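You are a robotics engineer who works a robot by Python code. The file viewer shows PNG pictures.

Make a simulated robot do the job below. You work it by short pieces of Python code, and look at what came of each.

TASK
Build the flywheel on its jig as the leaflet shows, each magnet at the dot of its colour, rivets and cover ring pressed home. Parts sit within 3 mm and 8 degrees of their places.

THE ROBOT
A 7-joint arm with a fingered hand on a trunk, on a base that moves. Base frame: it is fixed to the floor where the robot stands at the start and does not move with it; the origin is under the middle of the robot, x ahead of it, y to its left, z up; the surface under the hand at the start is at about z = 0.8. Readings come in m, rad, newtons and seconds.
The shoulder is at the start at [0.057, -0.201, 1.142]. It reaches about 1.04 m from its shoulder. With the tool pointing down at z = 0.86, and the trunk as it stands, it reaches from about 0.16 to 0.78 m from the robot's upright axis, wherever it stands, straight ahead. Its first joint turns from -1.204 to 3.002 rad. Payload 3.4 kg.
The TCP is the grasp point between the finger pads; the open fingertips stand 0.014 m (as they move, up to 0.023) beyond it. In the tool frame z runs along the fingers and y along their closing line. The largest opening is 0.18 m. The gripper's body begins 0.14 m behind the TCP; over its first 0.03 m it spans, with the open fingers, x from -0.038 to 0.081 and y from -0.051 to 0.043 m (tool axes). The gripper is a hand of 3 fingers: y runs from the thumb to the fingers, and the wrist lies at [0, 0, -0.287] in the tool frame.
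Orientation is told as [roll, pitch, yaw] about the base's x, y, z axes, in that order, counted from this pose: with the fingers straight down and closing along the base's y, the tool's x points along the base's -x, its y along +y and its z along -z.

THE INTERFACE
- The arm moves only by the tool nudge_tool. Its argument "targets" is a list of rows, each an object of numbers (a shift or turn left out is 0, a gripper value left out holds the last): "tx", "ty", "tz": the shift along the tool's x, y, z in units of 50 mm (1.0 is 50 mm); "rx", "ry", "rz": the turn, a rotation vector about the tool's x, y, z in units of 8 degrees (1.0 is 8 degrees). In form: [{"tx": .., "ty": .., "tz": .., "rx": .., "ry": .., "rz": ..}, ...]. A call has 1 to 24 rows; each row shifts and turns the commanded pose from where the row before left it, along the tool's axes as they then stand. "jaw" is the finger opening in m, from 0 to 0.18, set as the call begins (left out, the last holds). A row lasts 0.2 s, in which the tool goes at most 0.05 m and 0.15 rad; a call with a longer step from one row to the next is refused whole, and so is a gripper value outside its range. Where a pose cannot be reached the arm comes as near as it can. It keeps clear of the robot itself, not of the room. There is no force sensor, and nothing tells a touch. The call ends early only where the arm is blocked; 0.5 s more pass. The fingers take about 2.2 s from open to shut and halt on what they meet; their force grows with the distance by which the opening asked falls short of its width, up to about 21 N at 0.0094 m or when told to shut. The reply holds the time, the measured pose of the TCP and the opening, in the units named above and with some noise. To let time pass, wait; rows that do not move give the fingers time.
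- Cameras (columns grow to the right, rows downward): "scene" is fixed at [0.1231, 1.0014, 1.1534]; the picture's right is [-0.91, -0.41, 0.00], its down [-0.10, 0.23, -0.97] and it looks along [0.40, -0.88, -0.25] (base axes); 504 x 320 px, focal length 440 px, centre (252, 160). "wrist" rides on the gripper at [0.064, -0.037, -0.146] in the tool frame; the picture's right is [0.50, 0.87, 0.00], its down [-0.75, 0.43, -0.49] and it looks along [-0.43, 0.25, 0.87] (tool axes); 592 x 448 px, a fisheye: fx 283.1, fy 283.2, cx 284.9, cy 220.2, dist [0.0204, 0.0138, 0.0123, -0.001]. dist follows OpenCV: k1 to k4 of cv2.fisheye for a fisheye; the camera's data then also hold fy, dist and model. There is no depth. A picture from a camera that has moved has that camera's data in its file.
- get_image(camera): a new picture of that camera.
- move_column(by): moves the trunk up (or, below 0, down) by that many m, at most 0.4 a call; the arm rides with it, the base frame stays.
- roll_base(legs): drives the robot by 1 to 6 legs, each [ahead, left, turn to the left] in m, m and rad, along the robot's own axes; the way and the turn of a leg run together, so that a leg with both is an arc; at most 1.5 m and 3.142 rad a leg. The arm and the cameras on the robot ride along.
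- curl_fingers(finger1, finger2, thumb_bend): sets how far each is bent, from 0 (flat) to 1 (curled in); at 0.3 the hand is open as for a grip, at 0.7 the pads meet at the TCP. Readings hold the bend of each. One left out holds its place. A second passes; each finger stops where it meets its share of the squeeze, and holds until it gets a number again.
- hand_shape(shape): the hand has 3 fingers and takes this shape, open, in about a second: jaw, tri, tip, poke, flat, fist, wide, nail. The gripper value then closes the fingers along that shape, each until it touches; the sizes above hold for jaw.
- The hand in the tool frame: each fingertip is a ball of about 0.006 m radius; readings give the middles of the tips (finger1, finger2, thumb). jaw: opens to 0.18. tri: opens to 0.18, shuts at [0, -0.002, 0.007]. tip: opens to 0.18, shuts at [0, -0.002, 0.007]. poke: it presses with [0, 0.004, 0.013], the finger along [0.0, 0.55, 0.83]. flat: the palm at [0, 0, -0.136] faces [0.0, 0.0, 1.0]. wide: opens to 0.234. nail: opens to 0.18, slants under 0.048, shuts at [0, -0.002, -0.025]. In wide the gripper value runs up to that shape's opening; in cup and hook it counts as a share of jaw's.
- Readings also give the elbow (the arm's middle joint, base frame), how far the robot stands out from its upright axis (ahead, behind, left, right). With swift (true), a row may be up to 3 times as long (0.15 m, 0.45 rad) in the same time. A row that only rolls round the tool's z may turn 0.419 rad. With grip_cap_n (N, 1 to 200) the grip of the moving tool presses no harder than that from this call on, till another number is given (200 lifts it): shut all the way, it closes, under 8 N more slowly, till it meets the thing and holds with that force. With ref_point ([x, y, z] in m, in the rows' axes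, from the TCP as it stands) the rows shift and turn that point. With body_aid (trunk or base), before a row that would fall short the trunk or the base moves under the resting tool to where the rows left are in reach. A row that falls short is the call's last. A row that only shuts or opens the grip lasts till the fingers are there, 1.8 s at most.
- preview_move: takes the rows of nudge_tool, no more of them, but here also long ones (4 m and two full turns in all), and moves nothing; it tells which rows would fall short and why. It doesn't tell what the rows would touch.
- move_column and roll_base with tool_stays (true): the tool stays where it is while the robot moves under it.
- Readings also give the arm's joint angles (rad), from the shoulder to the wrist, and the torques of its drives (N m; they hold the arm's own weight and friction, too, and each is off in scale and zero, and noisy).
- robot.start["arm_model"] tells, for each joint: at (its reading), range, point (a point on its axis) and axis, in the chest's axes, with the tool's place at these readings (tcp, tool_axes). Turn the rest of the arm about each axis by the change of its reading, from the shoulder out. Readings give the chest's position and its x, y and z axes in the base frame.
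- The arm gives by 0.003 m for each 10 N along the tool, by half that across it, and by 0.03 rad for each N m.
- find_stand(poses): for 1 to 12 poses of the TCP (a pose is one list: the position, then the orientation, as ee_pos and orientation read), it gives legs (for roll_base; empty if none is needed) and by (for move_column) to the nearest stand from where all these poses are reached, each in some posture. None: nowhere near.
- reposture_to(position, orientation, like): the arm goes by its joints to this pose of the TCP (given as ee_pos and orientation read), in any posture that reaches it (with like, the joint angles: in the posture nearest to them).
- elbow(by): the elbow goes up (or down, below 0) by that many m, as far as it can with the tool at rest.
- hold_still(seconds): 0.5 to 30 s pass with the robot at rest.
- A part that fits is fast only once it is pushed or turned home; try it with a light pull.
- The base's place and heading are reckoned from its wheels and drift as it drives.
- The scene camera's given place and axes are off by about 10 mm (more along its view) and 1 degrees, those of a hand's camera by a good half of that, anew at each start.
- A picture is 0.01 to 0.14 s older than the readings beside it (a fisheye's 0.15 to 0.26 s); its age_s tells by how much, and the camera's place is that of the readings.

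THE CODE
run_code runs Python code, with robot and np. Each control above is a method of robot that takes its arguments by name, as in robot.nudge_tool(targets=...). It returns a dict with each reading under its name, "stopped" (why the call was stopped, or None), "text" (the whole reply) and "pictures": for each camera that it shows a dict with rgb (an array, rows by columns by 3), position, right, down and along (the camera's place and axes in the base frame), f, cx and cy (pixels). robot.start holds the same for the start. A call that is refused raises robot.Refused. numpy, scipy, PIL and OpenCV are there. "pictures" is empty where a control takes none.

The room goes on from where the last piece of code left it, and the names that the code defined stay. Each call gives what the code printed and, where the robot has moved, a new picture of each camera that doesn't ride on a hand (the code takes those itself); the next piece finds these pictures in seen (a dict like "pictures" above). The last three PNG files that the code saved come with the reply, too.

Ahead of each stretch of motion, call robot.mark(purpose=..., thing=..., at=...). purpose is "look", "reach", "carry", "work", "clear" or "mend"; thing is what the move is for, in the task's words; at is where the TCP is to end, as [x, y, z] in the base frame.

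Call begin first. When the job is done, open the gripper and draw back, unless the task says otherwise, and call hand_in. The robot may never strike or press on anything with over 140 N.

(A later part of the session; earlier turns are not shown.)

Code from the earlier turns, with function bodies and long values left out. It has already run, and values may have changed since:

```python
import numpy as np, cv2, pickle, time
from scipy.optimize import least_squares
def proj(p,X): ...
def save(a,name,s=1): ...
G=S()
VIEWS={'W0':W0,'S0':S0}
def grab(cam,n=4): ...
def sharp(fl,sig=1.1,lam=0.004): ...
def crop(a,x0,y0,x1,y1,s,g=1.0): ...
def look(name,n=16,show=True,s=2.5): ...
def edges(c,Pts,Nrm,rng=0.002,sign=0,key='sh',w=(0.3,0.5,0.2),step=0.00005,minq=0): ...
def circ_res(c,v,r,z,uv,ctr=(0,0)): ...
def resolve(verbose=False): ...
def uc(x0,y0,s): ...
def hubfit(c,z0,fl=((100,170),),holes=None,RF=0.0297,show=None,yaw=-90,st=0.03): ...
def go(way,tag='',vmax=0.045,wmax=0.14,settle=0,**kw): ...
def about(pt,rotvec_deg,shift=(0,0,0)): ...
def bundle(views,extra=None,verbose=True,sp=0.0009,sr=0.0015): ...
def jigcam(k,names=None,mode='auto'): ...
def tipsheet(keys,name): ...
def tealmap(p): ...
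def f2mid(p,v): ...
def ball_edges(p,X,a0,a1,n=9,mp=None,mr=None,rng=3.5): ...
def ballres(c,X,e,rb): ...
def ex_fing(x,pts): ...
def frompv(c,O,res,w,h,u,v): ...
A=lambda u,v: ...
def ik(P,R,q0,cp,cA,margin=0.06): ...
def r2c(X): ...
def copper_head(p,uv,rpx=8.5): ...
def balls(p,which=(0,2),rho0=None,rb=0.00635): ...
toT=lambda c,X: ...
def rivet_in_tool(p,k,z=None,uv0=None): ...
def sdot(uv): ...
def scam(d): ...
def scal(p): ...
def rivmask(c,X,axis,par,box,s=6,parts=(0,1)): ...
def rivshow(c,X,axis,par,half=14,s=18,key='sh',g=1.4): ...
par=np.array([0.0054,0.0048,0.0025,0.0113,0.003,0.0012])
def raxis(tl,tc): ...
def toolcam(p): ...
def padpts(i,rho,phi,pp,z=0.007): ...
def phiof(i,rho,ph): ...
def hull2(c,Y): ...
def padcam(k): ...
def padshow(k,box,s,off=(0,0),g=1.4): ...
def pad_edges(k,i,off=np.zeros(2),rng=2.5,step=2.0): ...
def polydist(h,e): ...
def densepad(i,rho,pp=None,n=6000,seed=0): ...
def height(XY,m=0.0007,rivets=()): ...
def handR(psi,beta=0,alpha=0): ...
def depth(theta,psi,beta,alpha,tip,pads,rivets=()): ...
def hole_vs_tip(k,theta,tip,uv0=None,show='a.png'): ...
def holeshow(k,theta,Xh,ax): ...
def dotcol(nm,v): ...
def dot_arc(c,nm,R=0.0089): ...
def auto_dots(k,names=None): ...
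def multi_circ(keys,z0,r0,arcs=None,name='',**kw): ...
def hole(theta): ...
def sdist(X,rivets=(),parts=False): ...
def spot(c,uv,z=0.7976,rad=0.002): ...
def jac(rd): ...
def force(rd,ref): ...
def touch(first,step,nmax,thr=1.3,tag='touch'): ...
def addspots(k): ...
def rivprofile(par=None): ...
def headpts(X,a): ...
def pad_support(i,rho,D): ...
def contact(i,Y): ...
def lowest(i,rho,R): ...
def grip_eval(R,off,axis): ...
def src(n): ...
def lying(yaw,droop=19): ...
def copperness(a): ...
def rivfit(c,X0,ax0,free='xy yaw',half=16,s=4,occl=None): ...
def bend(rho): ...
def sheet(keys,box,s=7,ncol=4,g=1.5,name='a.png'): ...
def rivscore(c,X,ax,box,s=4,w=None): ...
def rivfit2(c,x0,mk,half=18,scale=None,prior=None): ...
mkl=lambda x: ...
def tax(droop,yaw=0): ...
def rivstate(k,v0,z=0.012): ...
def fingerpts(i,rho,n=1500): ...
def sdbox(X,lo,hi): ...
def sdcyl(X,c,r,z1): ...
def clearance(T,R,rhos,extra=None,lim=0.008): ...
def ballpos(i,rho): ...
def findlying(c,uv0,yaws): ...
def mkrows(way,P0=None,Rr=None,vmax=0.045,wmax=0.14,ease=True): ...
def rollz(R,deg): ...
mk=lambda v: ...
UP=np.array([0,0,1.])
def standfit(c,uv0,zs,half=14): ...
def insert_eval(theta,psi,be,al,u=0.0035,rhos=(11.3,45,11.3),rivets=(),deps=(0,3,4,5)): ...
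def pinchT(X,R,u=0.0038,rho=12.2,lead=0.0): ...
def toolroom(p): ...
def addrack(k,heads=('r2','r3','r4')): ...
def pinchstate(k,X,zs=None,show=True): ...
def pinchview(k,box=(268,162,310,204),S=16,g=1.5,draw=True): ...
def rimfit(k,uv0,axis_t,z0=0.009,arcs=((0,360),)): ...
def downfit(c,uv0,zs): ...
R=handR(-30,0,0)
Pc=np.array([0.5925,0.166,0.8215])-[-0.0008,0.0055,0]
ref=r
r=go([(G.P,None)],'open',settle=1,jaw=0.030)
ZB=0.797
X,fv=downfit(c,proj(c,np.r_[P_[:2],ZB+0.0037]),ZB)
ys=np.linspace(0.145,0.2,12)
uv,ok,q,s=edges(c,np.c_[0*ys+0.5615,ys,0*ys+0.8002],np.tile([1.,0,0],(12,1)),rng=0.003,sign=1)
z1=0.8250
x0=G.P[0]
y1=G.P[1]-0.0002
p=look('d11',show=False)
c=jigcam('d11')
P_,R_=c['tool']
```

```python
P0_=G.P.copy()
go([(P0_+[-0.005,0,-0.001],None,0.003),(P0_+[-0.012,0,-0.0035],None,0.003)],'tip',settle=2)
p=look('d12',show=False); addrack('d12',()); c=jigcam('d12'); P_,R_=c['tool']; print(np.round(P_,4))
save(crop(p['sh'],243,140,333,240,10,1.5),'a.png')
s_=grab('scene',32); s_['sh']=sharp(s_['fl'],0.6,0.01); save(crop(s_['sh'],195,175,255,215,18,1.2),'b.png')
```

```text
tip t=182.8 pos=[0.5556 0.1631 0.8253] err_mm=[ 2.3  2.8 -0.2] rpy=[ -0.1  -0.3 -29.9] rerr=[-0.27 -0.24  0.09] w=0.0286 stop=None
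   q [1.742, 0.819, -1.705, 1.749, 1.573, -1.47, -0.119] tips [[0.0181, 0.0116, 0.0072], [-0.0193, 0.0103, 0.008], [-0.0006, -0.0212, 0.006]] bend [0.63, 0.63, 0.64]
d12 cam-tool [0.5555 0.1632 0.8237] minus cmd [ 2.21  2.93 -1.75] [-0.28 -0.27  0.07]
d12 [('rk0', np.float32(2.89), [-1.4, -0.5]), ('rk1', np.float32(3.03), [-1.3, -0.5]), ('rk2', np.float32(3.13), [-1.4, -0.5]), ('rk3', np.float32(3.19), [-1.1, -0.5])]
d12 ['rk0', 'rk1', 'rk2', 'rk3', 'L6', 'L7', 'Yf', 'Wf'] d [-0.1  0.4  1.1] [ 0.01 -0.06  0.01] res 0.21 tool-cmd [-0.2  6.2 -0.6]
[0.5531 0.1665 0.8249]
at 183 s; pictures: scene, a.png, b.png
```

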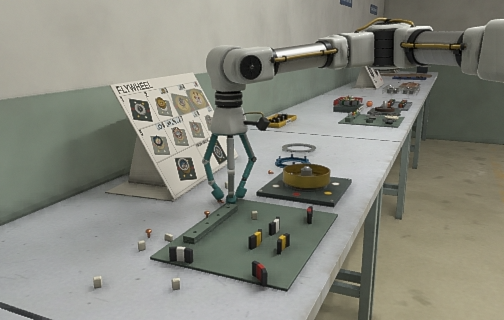

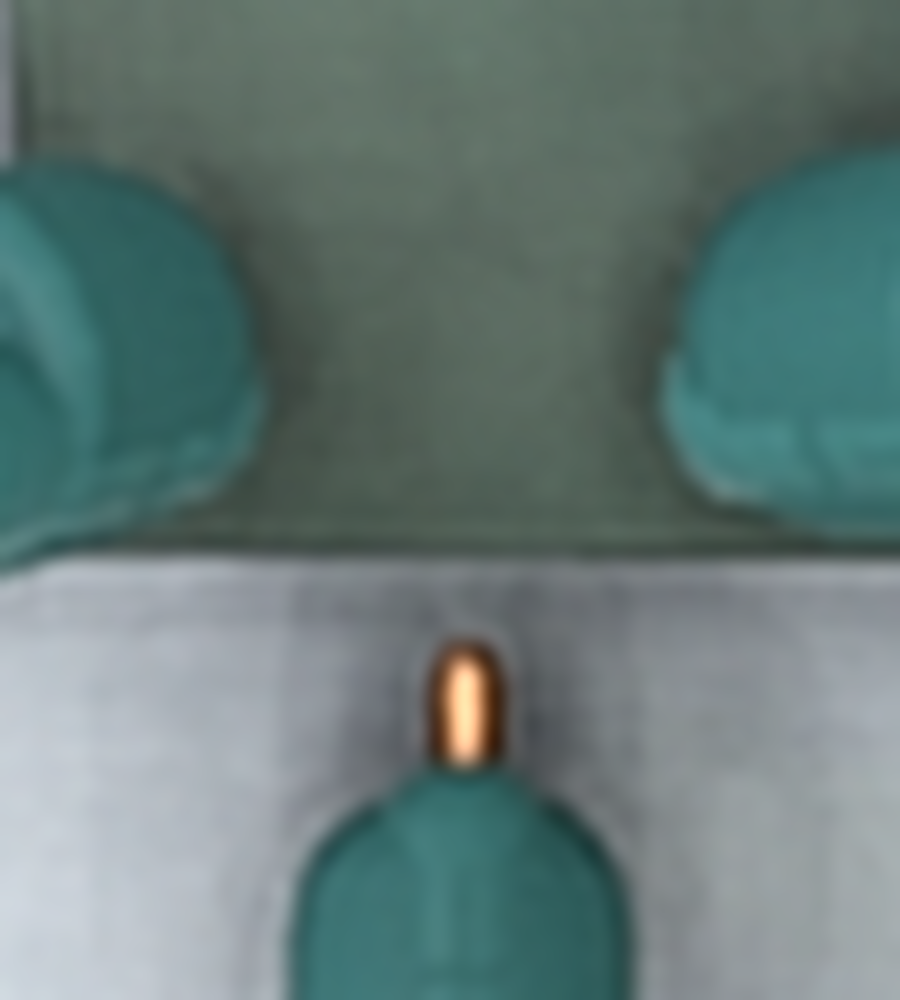

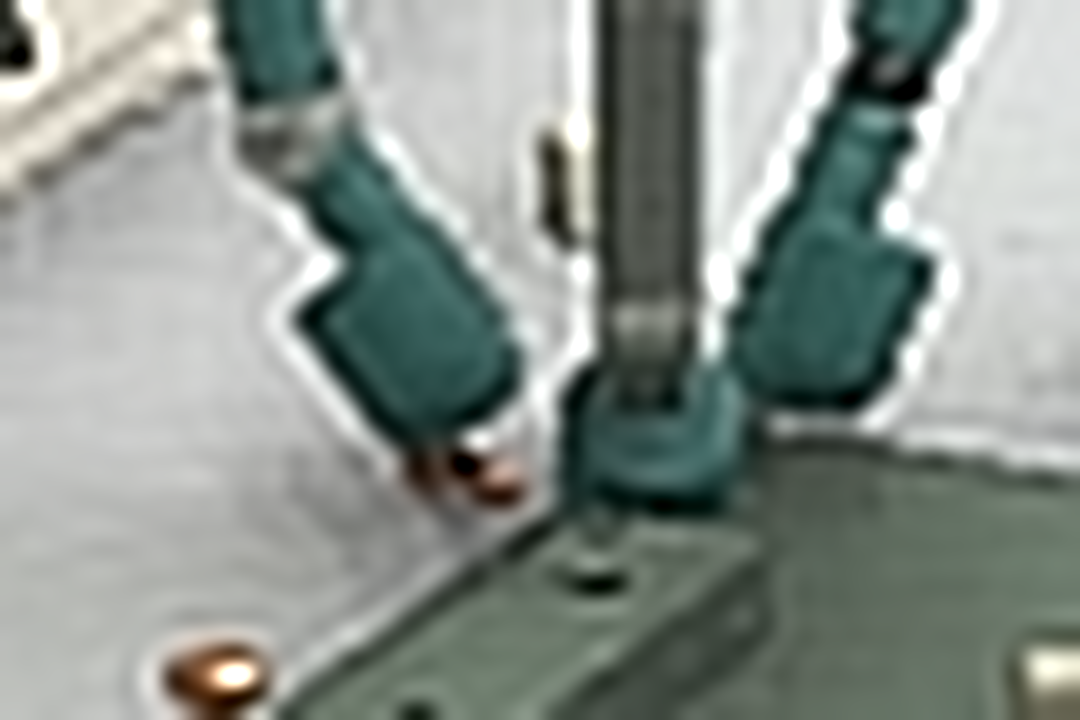

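```python
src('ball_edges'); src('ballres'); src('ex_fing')
rows=[]
for k,p in VIEWS.items():
    if 'sh' not in p or k[0]=='S' or 'fingertips' not in p.get('read',{}): continue
    T=np.array(p['read']['fingertips']); 
    for i in range(3):
        try:
            e=ball_edges(p,T[i],*((185,240),(55,125),(-60,-5))[i])
        except Exception as ex: continue
        if len(e)>=6: rows.append((k,i,T[i],e))
print(len(rows))
ct=toolcam(VIEWS['d12'])
def resb(v,sel):
    return np.concatenate([ballres(ct,np.r_[T[:2],0.007]+np.array([v[0],v[1],v[2]]),e,v[3])/np.sqrt(len(e)) for k,i,T,e in sel])/0.0005
for name,sel in(('all',rows),('rho>14',[r for r in rows if np.hypot(*r[2][:2])>0.014])):
    for fix in(False,True):
        s=least_squares(lambda v:np.r_[resb(v,sel),(v[:2]/0.00001 if fix else [0,0])],[0,0,0,0.006],loss='soft_l1',x_scale=0.001); print(name,fix,len(sel),np.round(s.x*1e3,2),round(s.cost,1))
```

```text
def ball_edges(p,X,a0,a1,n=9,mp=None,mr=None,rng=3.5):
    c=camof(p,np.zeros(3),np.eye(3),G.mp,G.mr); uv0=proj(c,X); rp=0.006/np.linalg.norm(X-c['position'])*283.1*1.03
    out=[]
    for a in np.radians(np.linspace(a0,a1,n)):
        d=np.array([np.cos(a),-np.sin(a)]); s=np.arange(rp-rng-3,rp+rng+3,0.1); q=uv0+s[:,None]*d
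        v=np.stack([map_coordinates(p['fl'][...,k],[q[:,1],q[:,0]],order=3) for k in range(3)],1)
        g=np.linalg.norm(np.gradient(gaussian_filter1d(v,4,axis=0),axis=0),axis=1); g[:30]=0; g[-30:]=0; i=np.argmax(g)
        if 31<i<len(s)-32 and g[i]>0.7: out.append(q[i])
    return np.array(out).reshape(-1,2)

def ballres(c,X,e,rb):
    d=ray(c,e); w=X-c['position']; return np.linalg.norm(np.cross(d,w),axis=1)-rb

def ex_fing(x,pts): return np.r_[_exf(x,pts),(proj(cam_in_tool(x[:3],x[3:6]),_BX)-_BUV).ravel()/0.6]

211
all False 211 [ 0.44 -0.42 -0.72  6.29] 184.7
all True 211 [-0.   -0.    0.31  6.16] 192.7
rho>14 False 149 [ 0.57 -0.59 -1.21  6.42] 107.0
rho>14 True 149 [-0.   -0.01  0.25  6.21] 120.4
at 183 s; pictures: none, as the robot has not moved
```

```python
TC=np.array([-0.0002,0.0062,-0.0007]); WALL=0.5622; ZB=0.797
def ballT(xb,zb,yb): return np.array([xb-0.0219,yb,ZB+zb+0.0105])-TC
yb=0.1662
robot.mark(purpose='mend',thing='fallen rivet: roll it upright against the edge of the mat',at=[float(v) for v in ballT(WALL+0.008,0.022,yb)])
go([(G.P+[0.002,0,0.003],None),(ballT(0.592,0.020,yb),None,0.008),(ballT(0.5955,0.0108,yb),None,0.005)],'behind',settle=2)
def dstate(k,x0,show=True):
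    """lying or leaning rivet: tip place, yaw and rise"""
    p=look(k,show=False); addrack(k,()); c=jigcam(k); P_,R_=c['tool']
    def mk(v):
        ax=lying(v[2],v[3]); d=np.radians(v[3]); zt=max(0.0013*np.cos(d),0.0025*np.cos(d)-0.0028*np.sin(d))
        return np.array([v[0],v[1],ZB+zt])+ax*0.0133,ax
    fixd=x0[3]<20
    v,fv=rivfit2(c,np.array(x0,float),mk,scale=[0.001,0.001,3,4],prior=lambda v:[(v[3]-19)*3] if fixd else [(v[0]-x0[0])/0.0004,(v[1]-x0[1])/0.0008])
    B=P_+R_@np.r_[G.last['fingertips'][1][:2],0.0105]
    print('tip',np.round(v[:2],4),'yaw',round(v[2],1),'rise',round(v[3],1),'head',np.round(mk(v)[0],4),'fit',round(fv,1),'ball',np.round(B,4),'ball-tip',np.round((B-[v[0],v[1],ZB])*1e3,1))
    if show:
        a=rivshow(c,*mk(v),par,half=26,s=12,g=1.5); uv=np.round(proj(c,mk(v)[0]-mk(v)[1]*0.004)).astype(int)
        save(np.hstack([a,crop(c['sh'],uv[0]-26,uv[1]-26,uv[0]+26,uv[1]+26,12,1.5)]),'a.png')
    return v,B
v,B=dstate('d13',[0.568,0.166,180,19])
```

```text
behind t=184.5 pos=[0.5759 0.1642 0.8212] err_mm=[2.1 4.2 2.2] rpy=[ -0.1  -0.2 -29.8] rerr=[-0.19 -0.09  0.21] w=0.0292 stop=None
   q [1.724, 0.773, -1.696, 1.656, 1.574, -1.466, -0.168] tips [[0.0186, 0.0093, 0.0068], [-0.0193, 0.0103, 0.008], [-0.0006, -0.0212, 0.006]] bend [0.63, 0.63, 0.64]
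d13 cam-tool [0.5755 0.1644 0.8194] minus cmd [1.7  4.39 0.44] [-0.18 -0.11  0.16]
d13 [('rk0', np.float32(2.89), [0.1, 0.2]), ('rk1', np.float32(3.04), [0.4, 0.1]), ('rk2', np.float32(3.13), [0.3, 0.2]), ('rk3', np.float32(3.22), [0.5, 0.1])]
d13 ['rk0', 'rk1', 'rk2', 'rk3', 'L6', 'L7', 'L10', 'Yf', 'Wf'] d [ 0.  -0.1 -0.2] [ 0.04 -0.1   0.01] res 0.16 tool-cmd [-0.6  7.2  0.2]
tip [0.5688 0.1669] yaw 178.1 rise 19.0 head [0.5813 0.1665 0.8028] fit 11.3 ball [0.5951 0.1665 0.8088] ball-tip [26.3 -0.4 11.8]
at 185 s; pictures: scene, a.png
```

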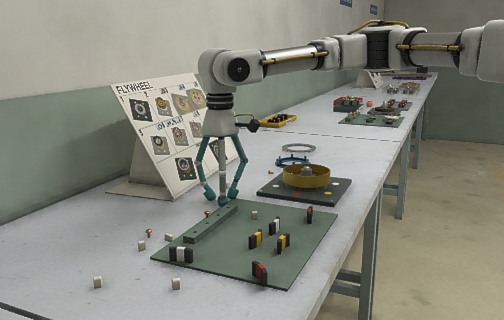

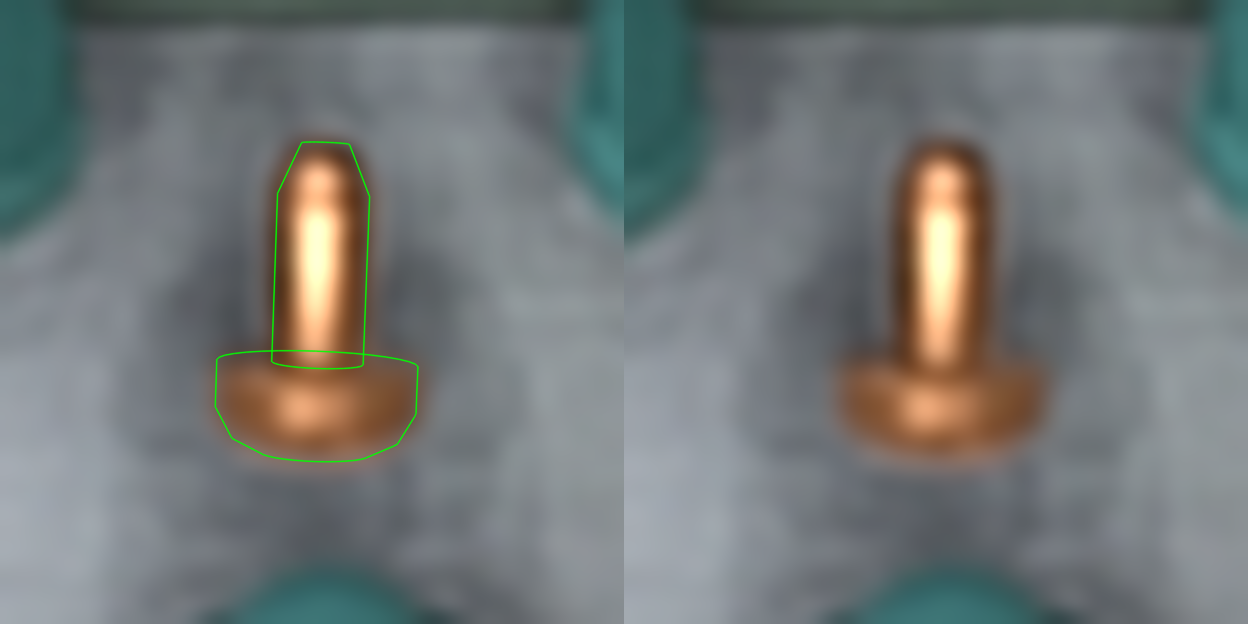

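```python
ref=G.last
go([(G.P+[-0.003,-0.0003,-0.0008],None),(G.P+[-0.0112,-0.0003,-0.0008],None,0.003)],'push',settle=2); print(force(G.last,ref))
v,B=dstate('d14',[0.563,0.1669,180,19])
s_=grab('scene',32); s_['sh']=sharp(s_['fl'],0.6,0.01); save(crop(s_['sh'],195,180,245,215,20,1.2),'b.png')
```

```text
push t=186.0 pos=[0.567  0.1616 0.8201] err_mm=[4.4 1.9 1.9] rpy=[ -0.1  -0.3 -29.9] rerr=[-0.19 -0.22  0.09] w=0.0297 stop=None
   q [1.724, 0.798, -1.695, 1.702, 1.567, -1.466, -0.145] tips [[0.0184, 0.0096, 0.0075], [-0.0193, 0.0103, 0.008], [-0.0006, -0.0212, 0.006]] bend [0.64, 0.63, 0.63]
[1.8 0.1 0.3]
d14 cam-tool [0.5657 0.1625 0.8187] minus cmd [3.07 2.85 0.48] [-0.1  -0.21  0.05]
d14 [('rk0', np.float32(2.9), [-0.6, -0.0]), ('rk1', np.float32(3.02), [-0.6, -0.1]), ('rk2', np.float32(3.16), [-0.9, -0.0]), ('rk3', np.float32(3.23), [-1.0, -0.2])]
d14 ['rk0', 'rk1', 'rk2', 'rk3', 'L6', 'L7', 'Yf', 'Wf'] d [0.  0.6 0.2] [-0.03 -0.08  0.03] res 0.21 tool-cmd [0.8 6.3 0.7]
tip [0.5649 0.1671] yaw 178.2 rise 19.0 head [0.5775 0.1667 0.8028] fit 9.1 ball [0.5853 0.1653 0.8085] ball-tip [20.4 -1.7 11.5]
at 186 s; pictures: scene, a.png, b.png
```

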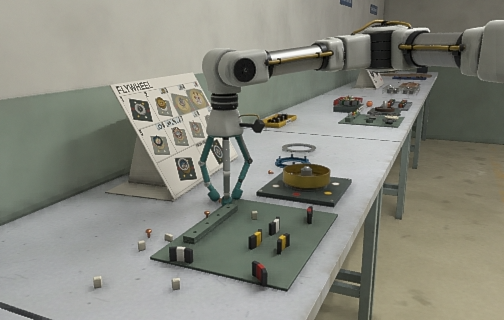

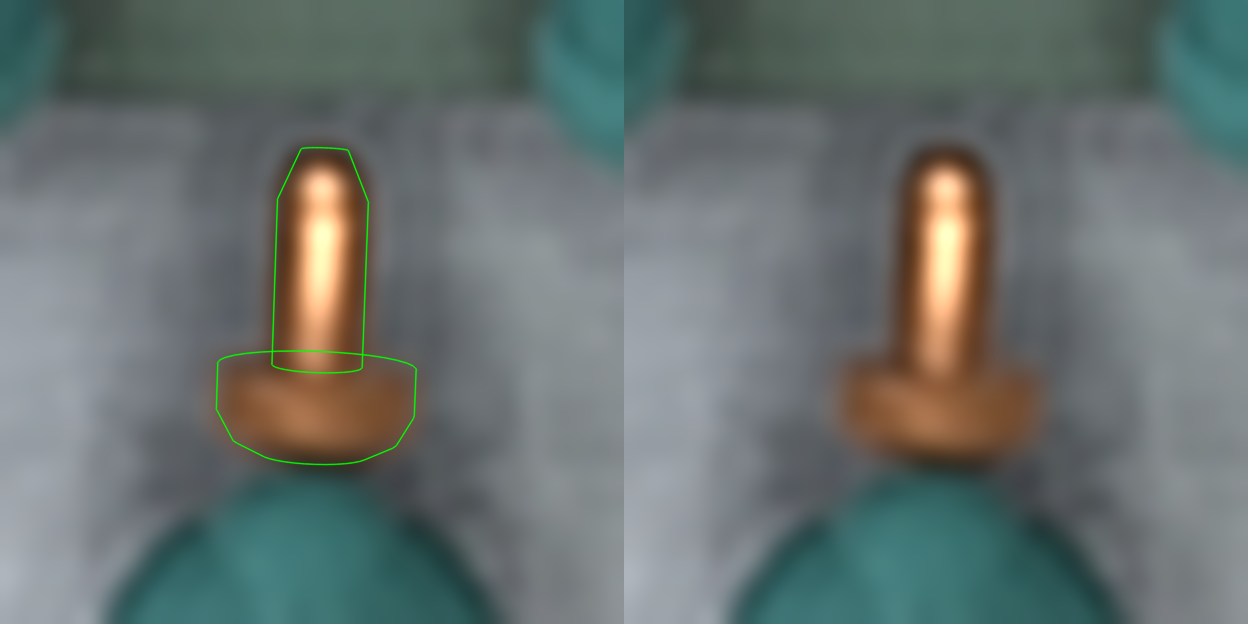

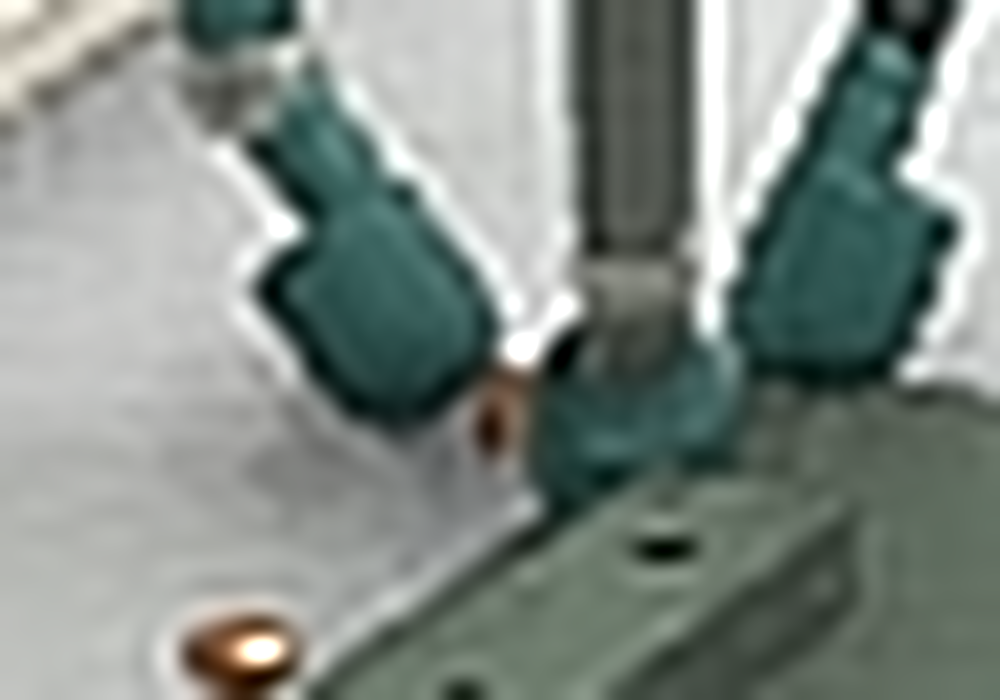

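```python
go([(G.P+[-0.0042,0.0006,-0.0003],None,0.002)],'push',settle=2); print(force(G.last,ref))
v,B=dstate('d15',[0.5627,0.1671,179,19])
```

```text
push t=187.6 pos=[0.5629 0.1628 0.821 ] err_mm=[4.5 2.5 3.1] rpy=[ -0.1  -0.3 -29.9] rerr=[-0.19 -0.22  0.09] w=0.0317 stop=None
   q [1.724, 0.805, -1.695, 1.719, 1.566, -1.468, -0.134] tips [[0.0194, 0.0095, 0.007], [-0.0197, 0.0107, 0.0073], [0.0, -0.0225, 0.0071]] bend [0.63, 0.63, 0.63]
[ 1.9 -0.6  0.6]
d15 cam-tool [0.5619 0.1637 0.8192] minus cmd [3.48 3.35 1.33] [-0.1  -0.26  0.13]
d15 [('rk0', np.float32(2.92), [-0.7, 0.7]), ('rk1', np.float32(3.03), [-0.5, 0.7]), ('rk2', np.float32(3.15), [-0.9, 0.9]), ('rk3', np.float32(3.24), [-0.9, 1.0])]
d15 ['rk0', 'rk1', 'rk2', 'rk3', 'L6', 'L7', 'Yf', 'Wf'] d [-0.6  0.5 -0.1] [ 0.01 -0.03 -0.03] res 0.17 tool-cmd [0.5 6.8 1.2]
tip [0.5615 0.1675] yaw 179.2 rise 19.0 head [0.574  0.1673 0.8028] fit 9.3 ball [0.5814 0.1665 0.8087] ball-tip [19.9 -1.  11.7]
at 188 s; pictures: scene, a.png
```

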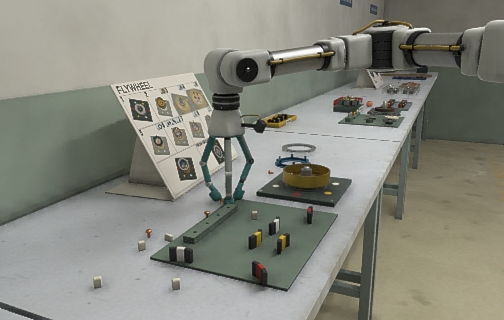

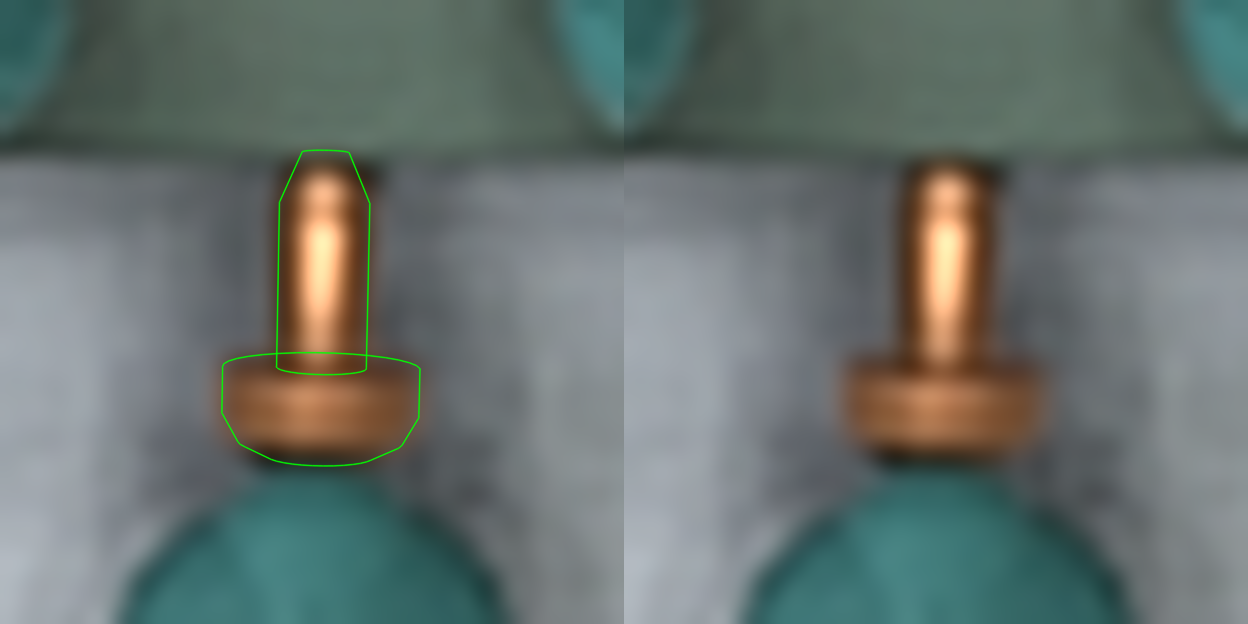

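```python
PA=G.P.copy()
def arcpt(g,D=0.0216):
    f=(g-28.7)/(78-28.7); px=0.0005+0.0018*f; pz=0.00145*(1-f)
    return PA+np.array([px+D*np.cos(np.radians(g))-0.0192,0,pz+D*np.sin(np.radians(g))-0.0117])
go([(arcpt(g),None) for g in(34,40,46,52)],'arc',settle=2); print(force(G.last,ref))
v,B=dstate('d16',[0.5628,0.1675,180,52])
```

```text
arc t=189.0 pos=[0.5577 0.1629 0.8246] err_mm=[3.9 2.6 0.6] rpy=[ -0.1  -0.3 -29.9] rerr=[-0.24 -0.19  0.09] w=0.0306 stop=None
   q [1.73, 0.817, -1.691, 1.74, 1.567, -1.477, -0.126] tips [[0.0185, 0.0105, 0.0075], [-0.0185, 0.01, 0.0074], [0.0, -0.0225, 0.0071]] bend [0.63, 0.63, 0.63]
[ 1.6 -0.3 -2. ]
d16 cam-tool [0.5577 0.1638 0.8246] minus cmd [3.81 3.52 0.64] [-0.15 -0.25  0.12]
d16 [('rk0', np.float32(2.9), [1.0, 1.9]), ('rk1', np.float32(3.02), [1.2, 2.0]), ('rk2', np.float32(3.17), [1.0, 2.2]), ('rk3', np.float32(3.23), [1.1, 2.2])]
d16 ['rk0', 'rk1', 'rk2', 'rk3', 'L6', 'L7', 'Yf', 'Wf'] d [-1.1 -0.4 -1.1] [-0.05 -0.02 -0.01] res 0.14 tool-cmd [ 0.5  6.  -0.4]
tip [0.5627 0.1676] yaw 172.3 rise 53.1 head [0.5706 0.1666 0.8084] fit 3.9 ball [0.5754 0.1657 0.8131] ball-tip [12.7 -1.9 16.1]
at 189 s; pictures: scene, a.png
```

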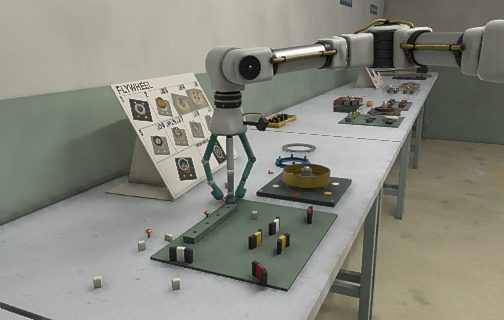

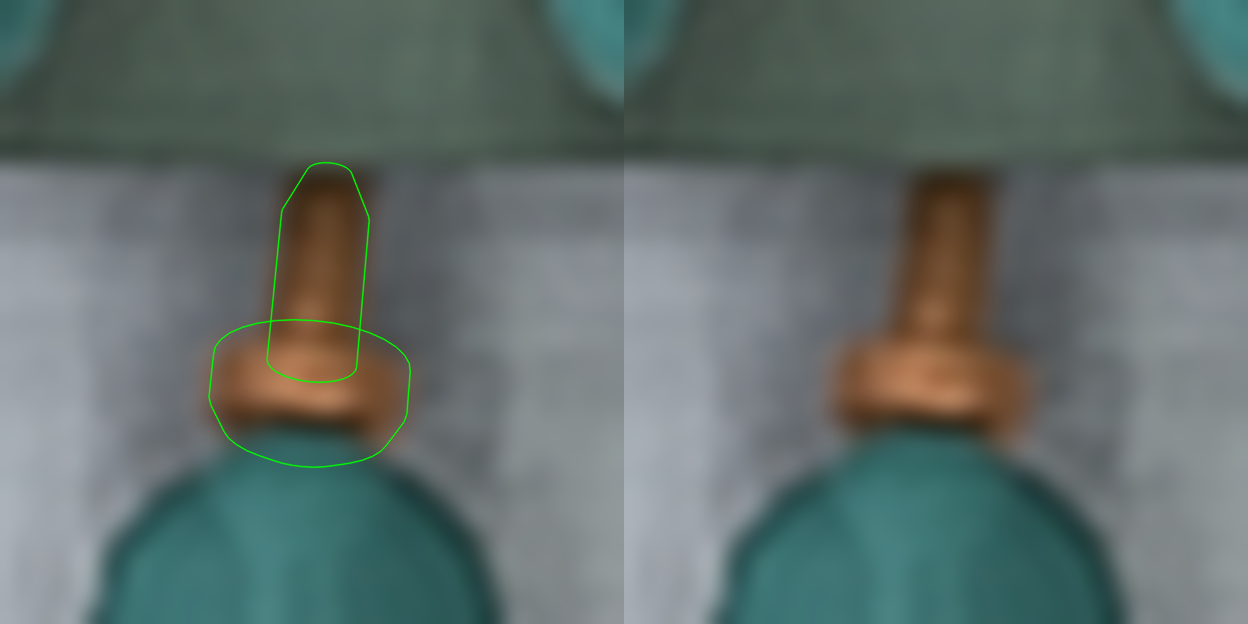

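```python
go([(arcpt(g,0.0220)+[0,dy,0],None) for g,dy in((58,0.0005),(64,0.0010),(69,0.0011))],'arc',settle=2); print(force(G.last,ref))
v,B=dstate('d17',[0.5633,0.1676,180,72])
s_=grab('scene',32); s_['sh']=sharp(s_['fl'],0.6,0.01); save(crop(s_['sh'],195,178,245,213,20,1.2),'b.png')
```

```text
arc t=190.6 pos=[0.5538 0.1632 0.8275] err_mm=[4.7 1.8 0.5] rpy=[  0.   -0.5 -30. ] rerr=[-0.26 -0.45  0.03] w=0.0312 stop=None
   q [1.735, 0.826, -1.688, 1.765, 1.567, -1.48, -0.112] tips [[0.0185, 0.0105, 0.0075], [-0.02, 0.0114, 0.0066], [0.0, -0.0225, 0.0071]] bend [0.63, 0.63, 0.63]
[ 3.5 -0.3  0.1]
d17 cam-tool [0.5522 0.1633 0.8281] minus cmd [3.16 1.92 1.05] [-0.22 -0.43  0.02]
d17 [('rk0', np.float32(2.9), [-0.8, 1.5]), ('rk1', np.float32(3.05), [-0.9, 1.5]), ('rk2', np.float32(3.13), [-1.3, 1.5]), ('rk3', np.float32(3.21), [-1.7, 1.5])]
d17 ['rk0', 'rk1', 'rk2', 'rk3', 'L6', 'L7', 'Yf', 'Wf'] d [-0.6  1.4 -0.9] [0.01 0.02 0.1 ] res 0.1 tool-cmd [0.2 6.2 0.1]
tip [0.5633 0.1679] yaw 182.4 rise 68.8 head [0.5681 0.1681 0.8099] fit 1.8 ball [0.5724 0.1675 0.8168] ball-tip [ 9.1 -0.4 19.8]
at 191 s; pictures: scene, a.png, b.png
```

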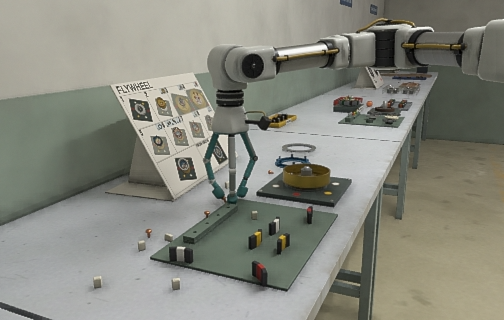

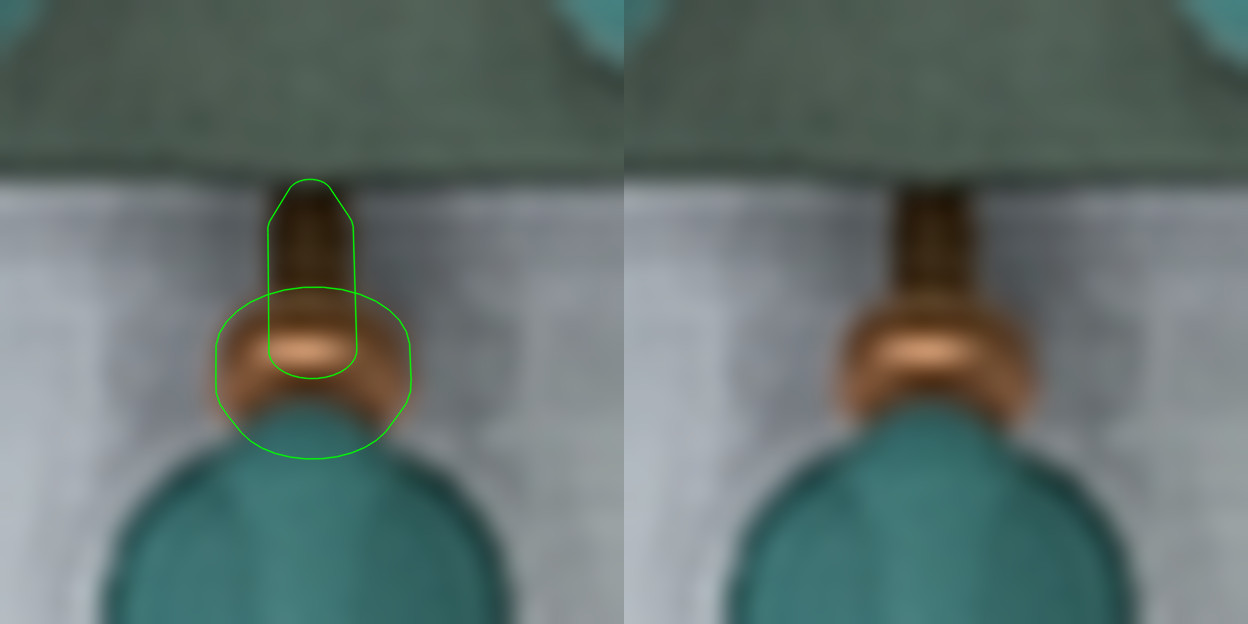

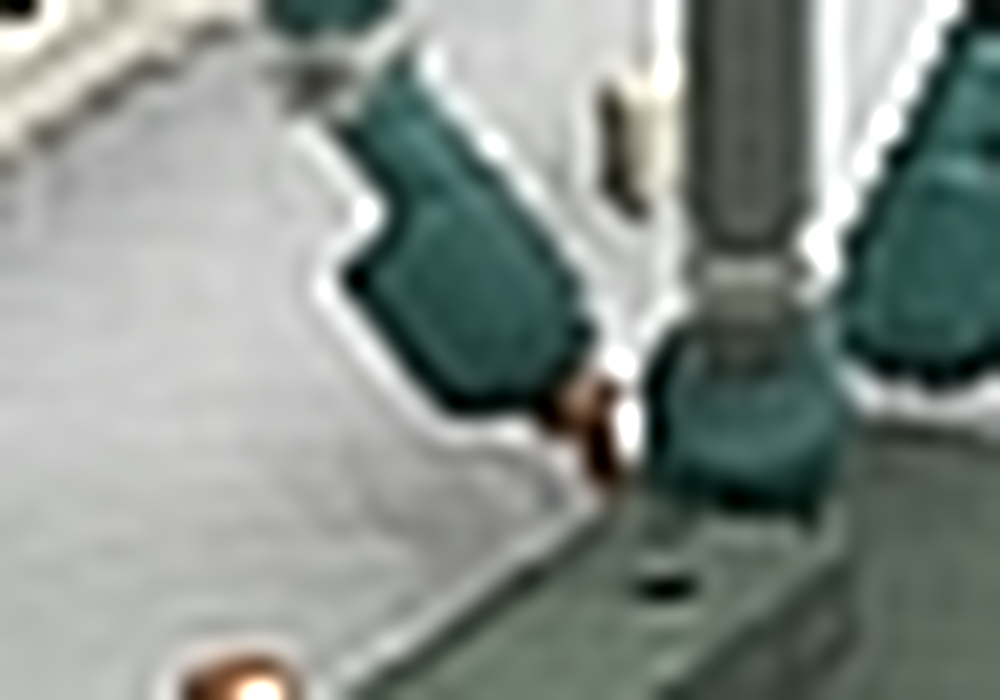

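```python
P0_=G.P.copy()
go([(P0_+[-0.0014,0,0.0008],None),(P0_+[-0.0028,0,0.0014],None),(P0_+[-0.0040,0,0.0018],None)],'arc',settle=2); print(force(G.last,ref))
def upstate(k,x0):
    p=look(k,show=False); addrack(k,()); c=jigcam(k); P_,R_=c['tool']
    ys=np.r_[np.linspace(0.153,0.162,5),np.linspace(0.173,0.182,5)]; uv,ok,q,s=edges(c,np.c_[0*ys+0.5622,ys,0*ys+ZB+0.0032],np.tile([1.,0,0],(10,1)),rng=0.002,sign=1); wall=0.5622+np.median(s)
    def mk(v):
        t=np.array([wall+0.0022,v[2],ZB]); d=np.array([v[0]-t[0],v[1]-t[1],0]); d[2]=np.sqrt(max(0.0133**2-d@d,1e-6)); return t+d,d/0.0133
    v,fv=rivfit2(c,np.array(x0,float),mk,scale=[0.001,0.001,0.001],prior=lambda v:[(v[2]-x0[2])/0.0004])
    X,ax=mk(v); print('wall',round(wall,4),'head',np.round(X,4),'tip y',round(v[2],4),'lean away from the mat, sideways',np.round(np.degrees(np.arcsin(ax[:2])),1),'fit',round(fv,1))
    a=rivshow(c,X,ax,par,half=22,s=14,g=1.6); uv=np.round(proj(c,X-ax*0.004)).astype(int)
    save(np.hstack([a,crop(c['sh'],uv[0]-22,uv[1]-22,uv[0]+22,uv[1]+22,14,1.6)]),'a.png'); return X,ax
X,ax=upstate('d18',[0.5652,0.168,0.1679])
s_=grab('scene',32); s_['sh']=sharp(s_['fl'],0.6,0.01); save(crop(s_['sh'],195,178,245,213,20,1.2),'b.png')
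```

```text
arc t=192.4 pos=[0.5482 0.1638 0.8294] err_mm=[3.1 2.4 0.6] rpy=[  0.   -0.5 -29.9] rerr=[-0.26 -0.45  0.15] w=0.0297 stop=None
   q [1.737, 0.834, -1.686, 1.78, 1.569, -1.485, -0.105] tips [[0.0185, 0.0105, 0.0075], [-0.0149, 0.0086, 0.0061], [0.0, -0.0225, 0.0071]] bend [0.63, 0.65, 0.63]
[ 1.1 -0.1  1.6]
d18 cam-tool [0.5452 0.1649 0.8298] minus cmd [0.15 3.49 1.04] [-0.24 -0.27  0.21]
d18 [('rk0', np.float32(2.9), [1.2, -1.7]), ('rk1', np.float32(3.01), [1.3, -1.9]), ('rk2', np.float32(3.11), [1.1, -2.0])]
d18 ['rk0', 'rk1', 'rk2', 'L6', 'L7', 'Yf', 'Wf', 'Rl'] d [ 1.7  0.  -0.7] [-0.01 -0.06 -0.03] res 0.14 tool-cmd [-0.5  6.4  0.4]
wall 0.5616 head [0.5623 0.168  0.8102] tip y 0.1679 lean away from the mat, sideways [-6.6  0.4] fit 1.5
at 193 s; pictures: scene, a.png, b.png
```

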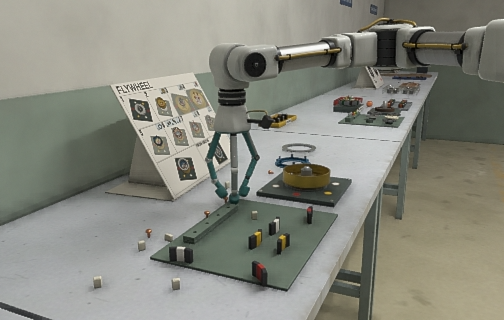

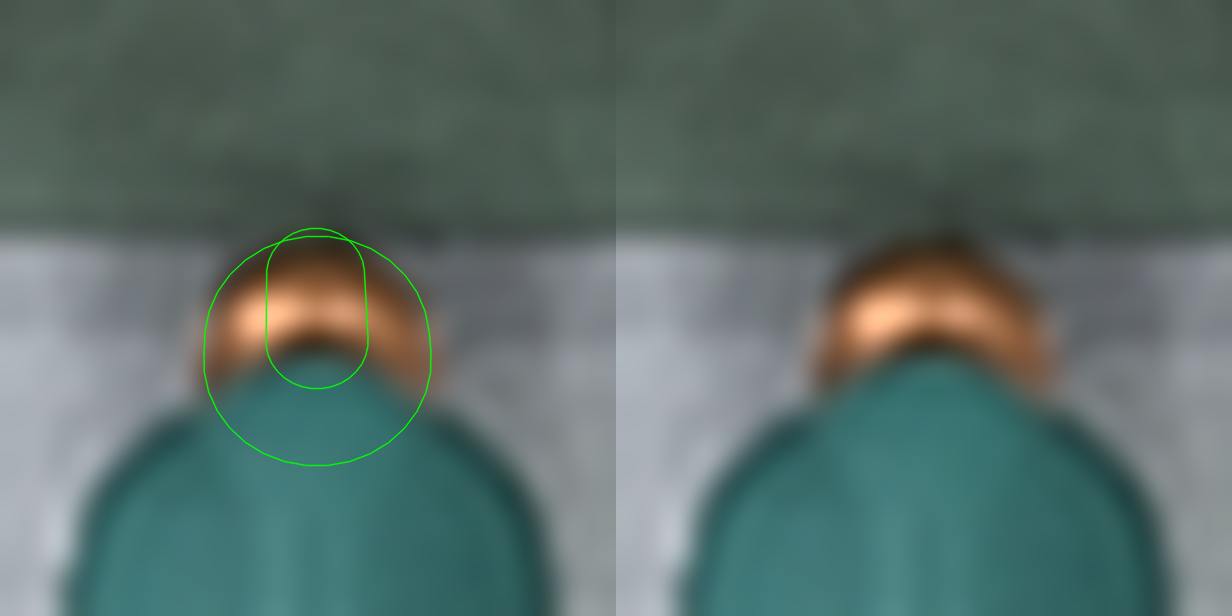

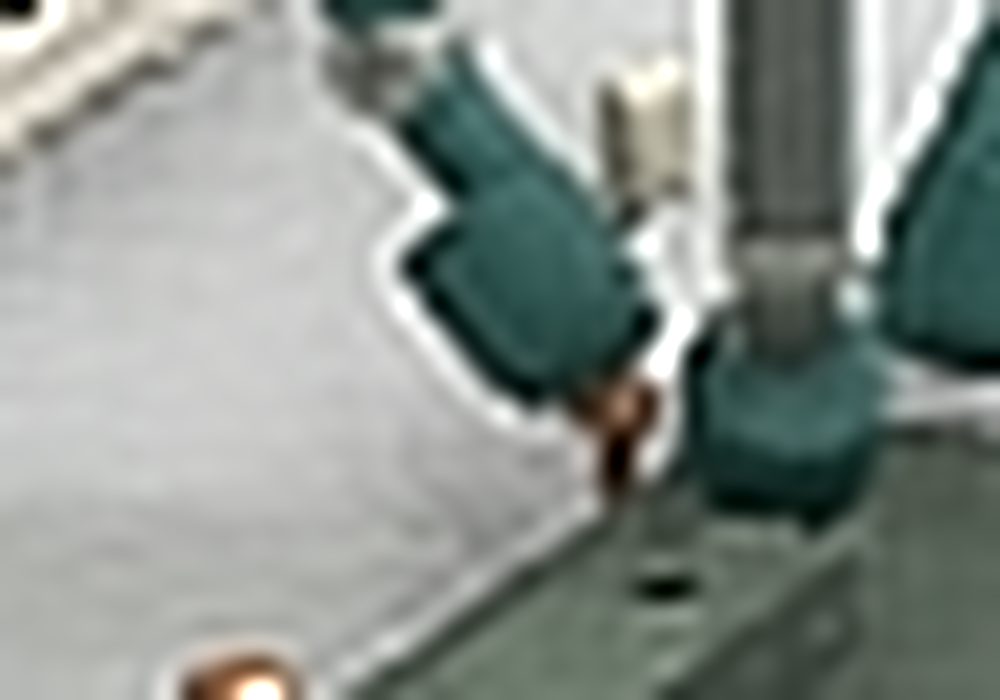

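```python
go([(G.P+[0.0003,0,0.0009],None)],'ease',settle=2); print(force(G.last,ref))
X,ax=upstate('d19',[X[0],X[1],0.1679])
s_=grab('scene',32); s_['sh']=sharp(s_['fl'],0.6,0.01); save(crop(s_['sh'],195,178,245,213,20,1.2),'b.png')
```

```text
ease t=193.9 pos=[0.5484 0.1638 0.8297] err_mm=[ 3.   2.4 -0. ] rpy=[ -0.1  -0.5 -29.9] rerr=[-0.36 -0.39  0.15] w=0.0311 stop=None
   q [1.737, 0.834, -1.686, 1.78, 1.571, -1.487, -0.105] tips [[0.0185, 0.0105, 0.0075], [-0.0177, 0.0093, 0.0063], [0.0, -0.0225, 0.0071]] bend [0.63, 0.64, 0.63]
[ 1.  -0.7  0.7]
d19 cam-tool [0.5455 0.165  0.8303] minus cmd [0.13 3.6  0.57] [-0.25 -0.22  0.15]
d19 [('rk0', np.float32(2.88), [1.3, -1.5]), ('rk1', np.float32(2.98), [1.4, -1.6]), ('rk2', np.float32(3.1), [1.2, -1.8])]
d19 ['rk0', 'rk1', 'rk2', 'L6', 'L7', 'Yf', 'Wf', 'Rl'] d [ 1.6 -0.  -0.8] [-0.01 -0.06 -0.02] res 0.14 tool-cmd [-0.6  6.4 -0.2]
wall 0.5614 head [0.5645 0.1682 0.8103] tip y 0.1679 lean away from the mat, sideways [3.6 1.1] fit 2.5
at 194 s; pictures: scene, a.png, b.png
```

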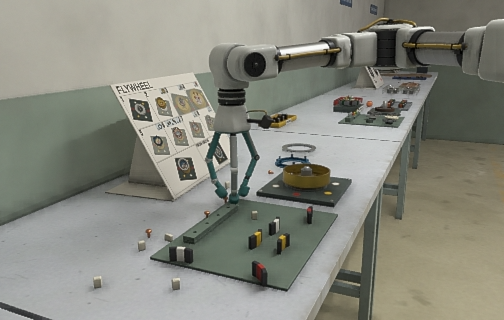

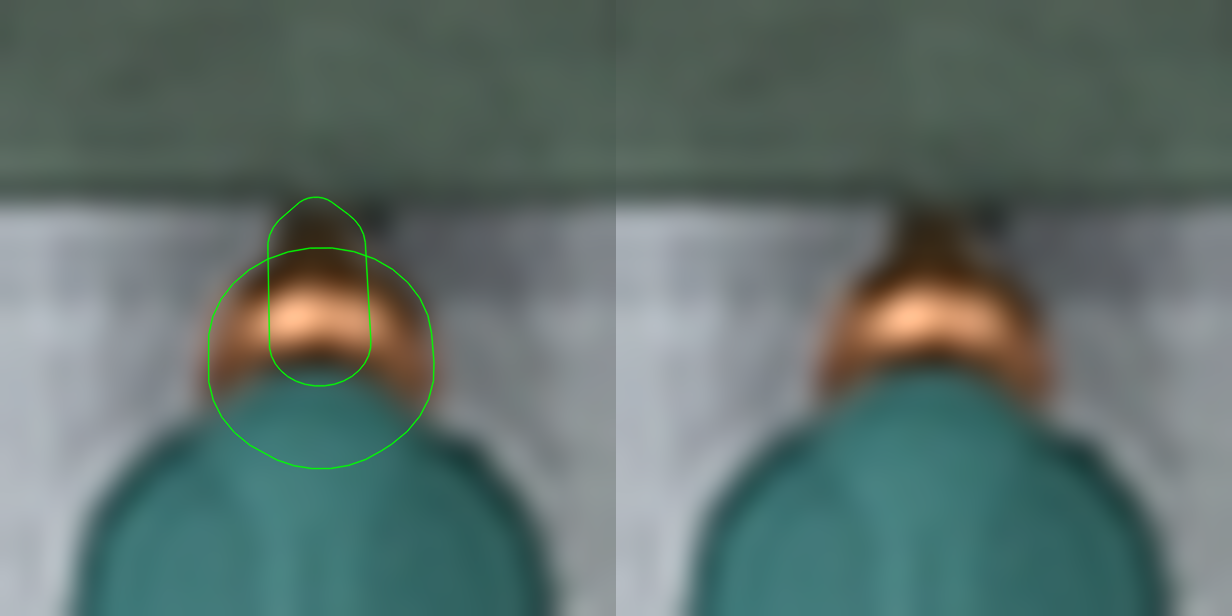

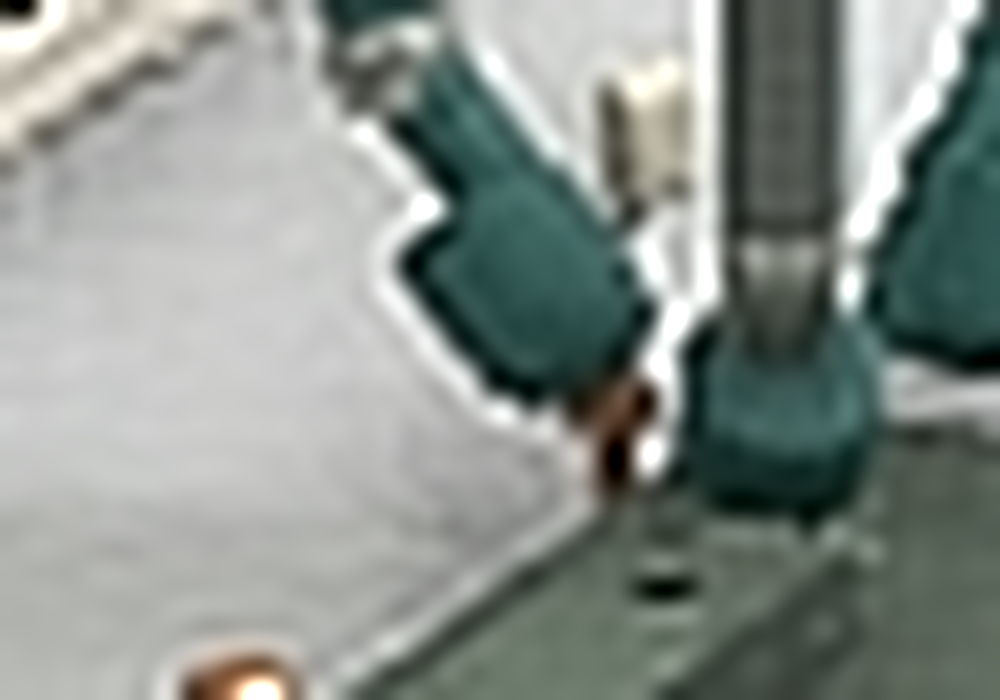

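```python
X,ax=upstate('d20',[X[0],X[1],0.1679])
sheet(['d17','d18','d19','d20'],(268,180,308,230),9,4,1.6,'b.png')
r=robot.get_image(camera='wrist'); print(r['text'][:600])
```

```text
d20 cam-tool [0.5455 0.165  0.8303] minus cmd [0.13 3.6  0.58] [-0.25 -0.22  0.15]
d20 [('rk0', np.float32(2.89), [1.3, -1.5]), ('rk1', np.float32(2.99), [1.4, -1.6]), ('rk2', np.float32(3.11), [1.2, -1.8])]
d20 ['rk0', 'rk1', 'rk2', 'L6', 'L7', 'Yf', 'Wf', 'Rl'] d [ 1.6 -0.  -0.8] [-0.01 -0.06 -0.02] res 0.13 tool-cmd [-0.6  6.4 -0.2]
wall 0.5615 head [0.5645 0.1682 0.8103] tip y 0.168 lean away from the mat, sideways [3.5 1. ] fit 2.3
taken
at 194 s; pictures: a.png, b.png
```

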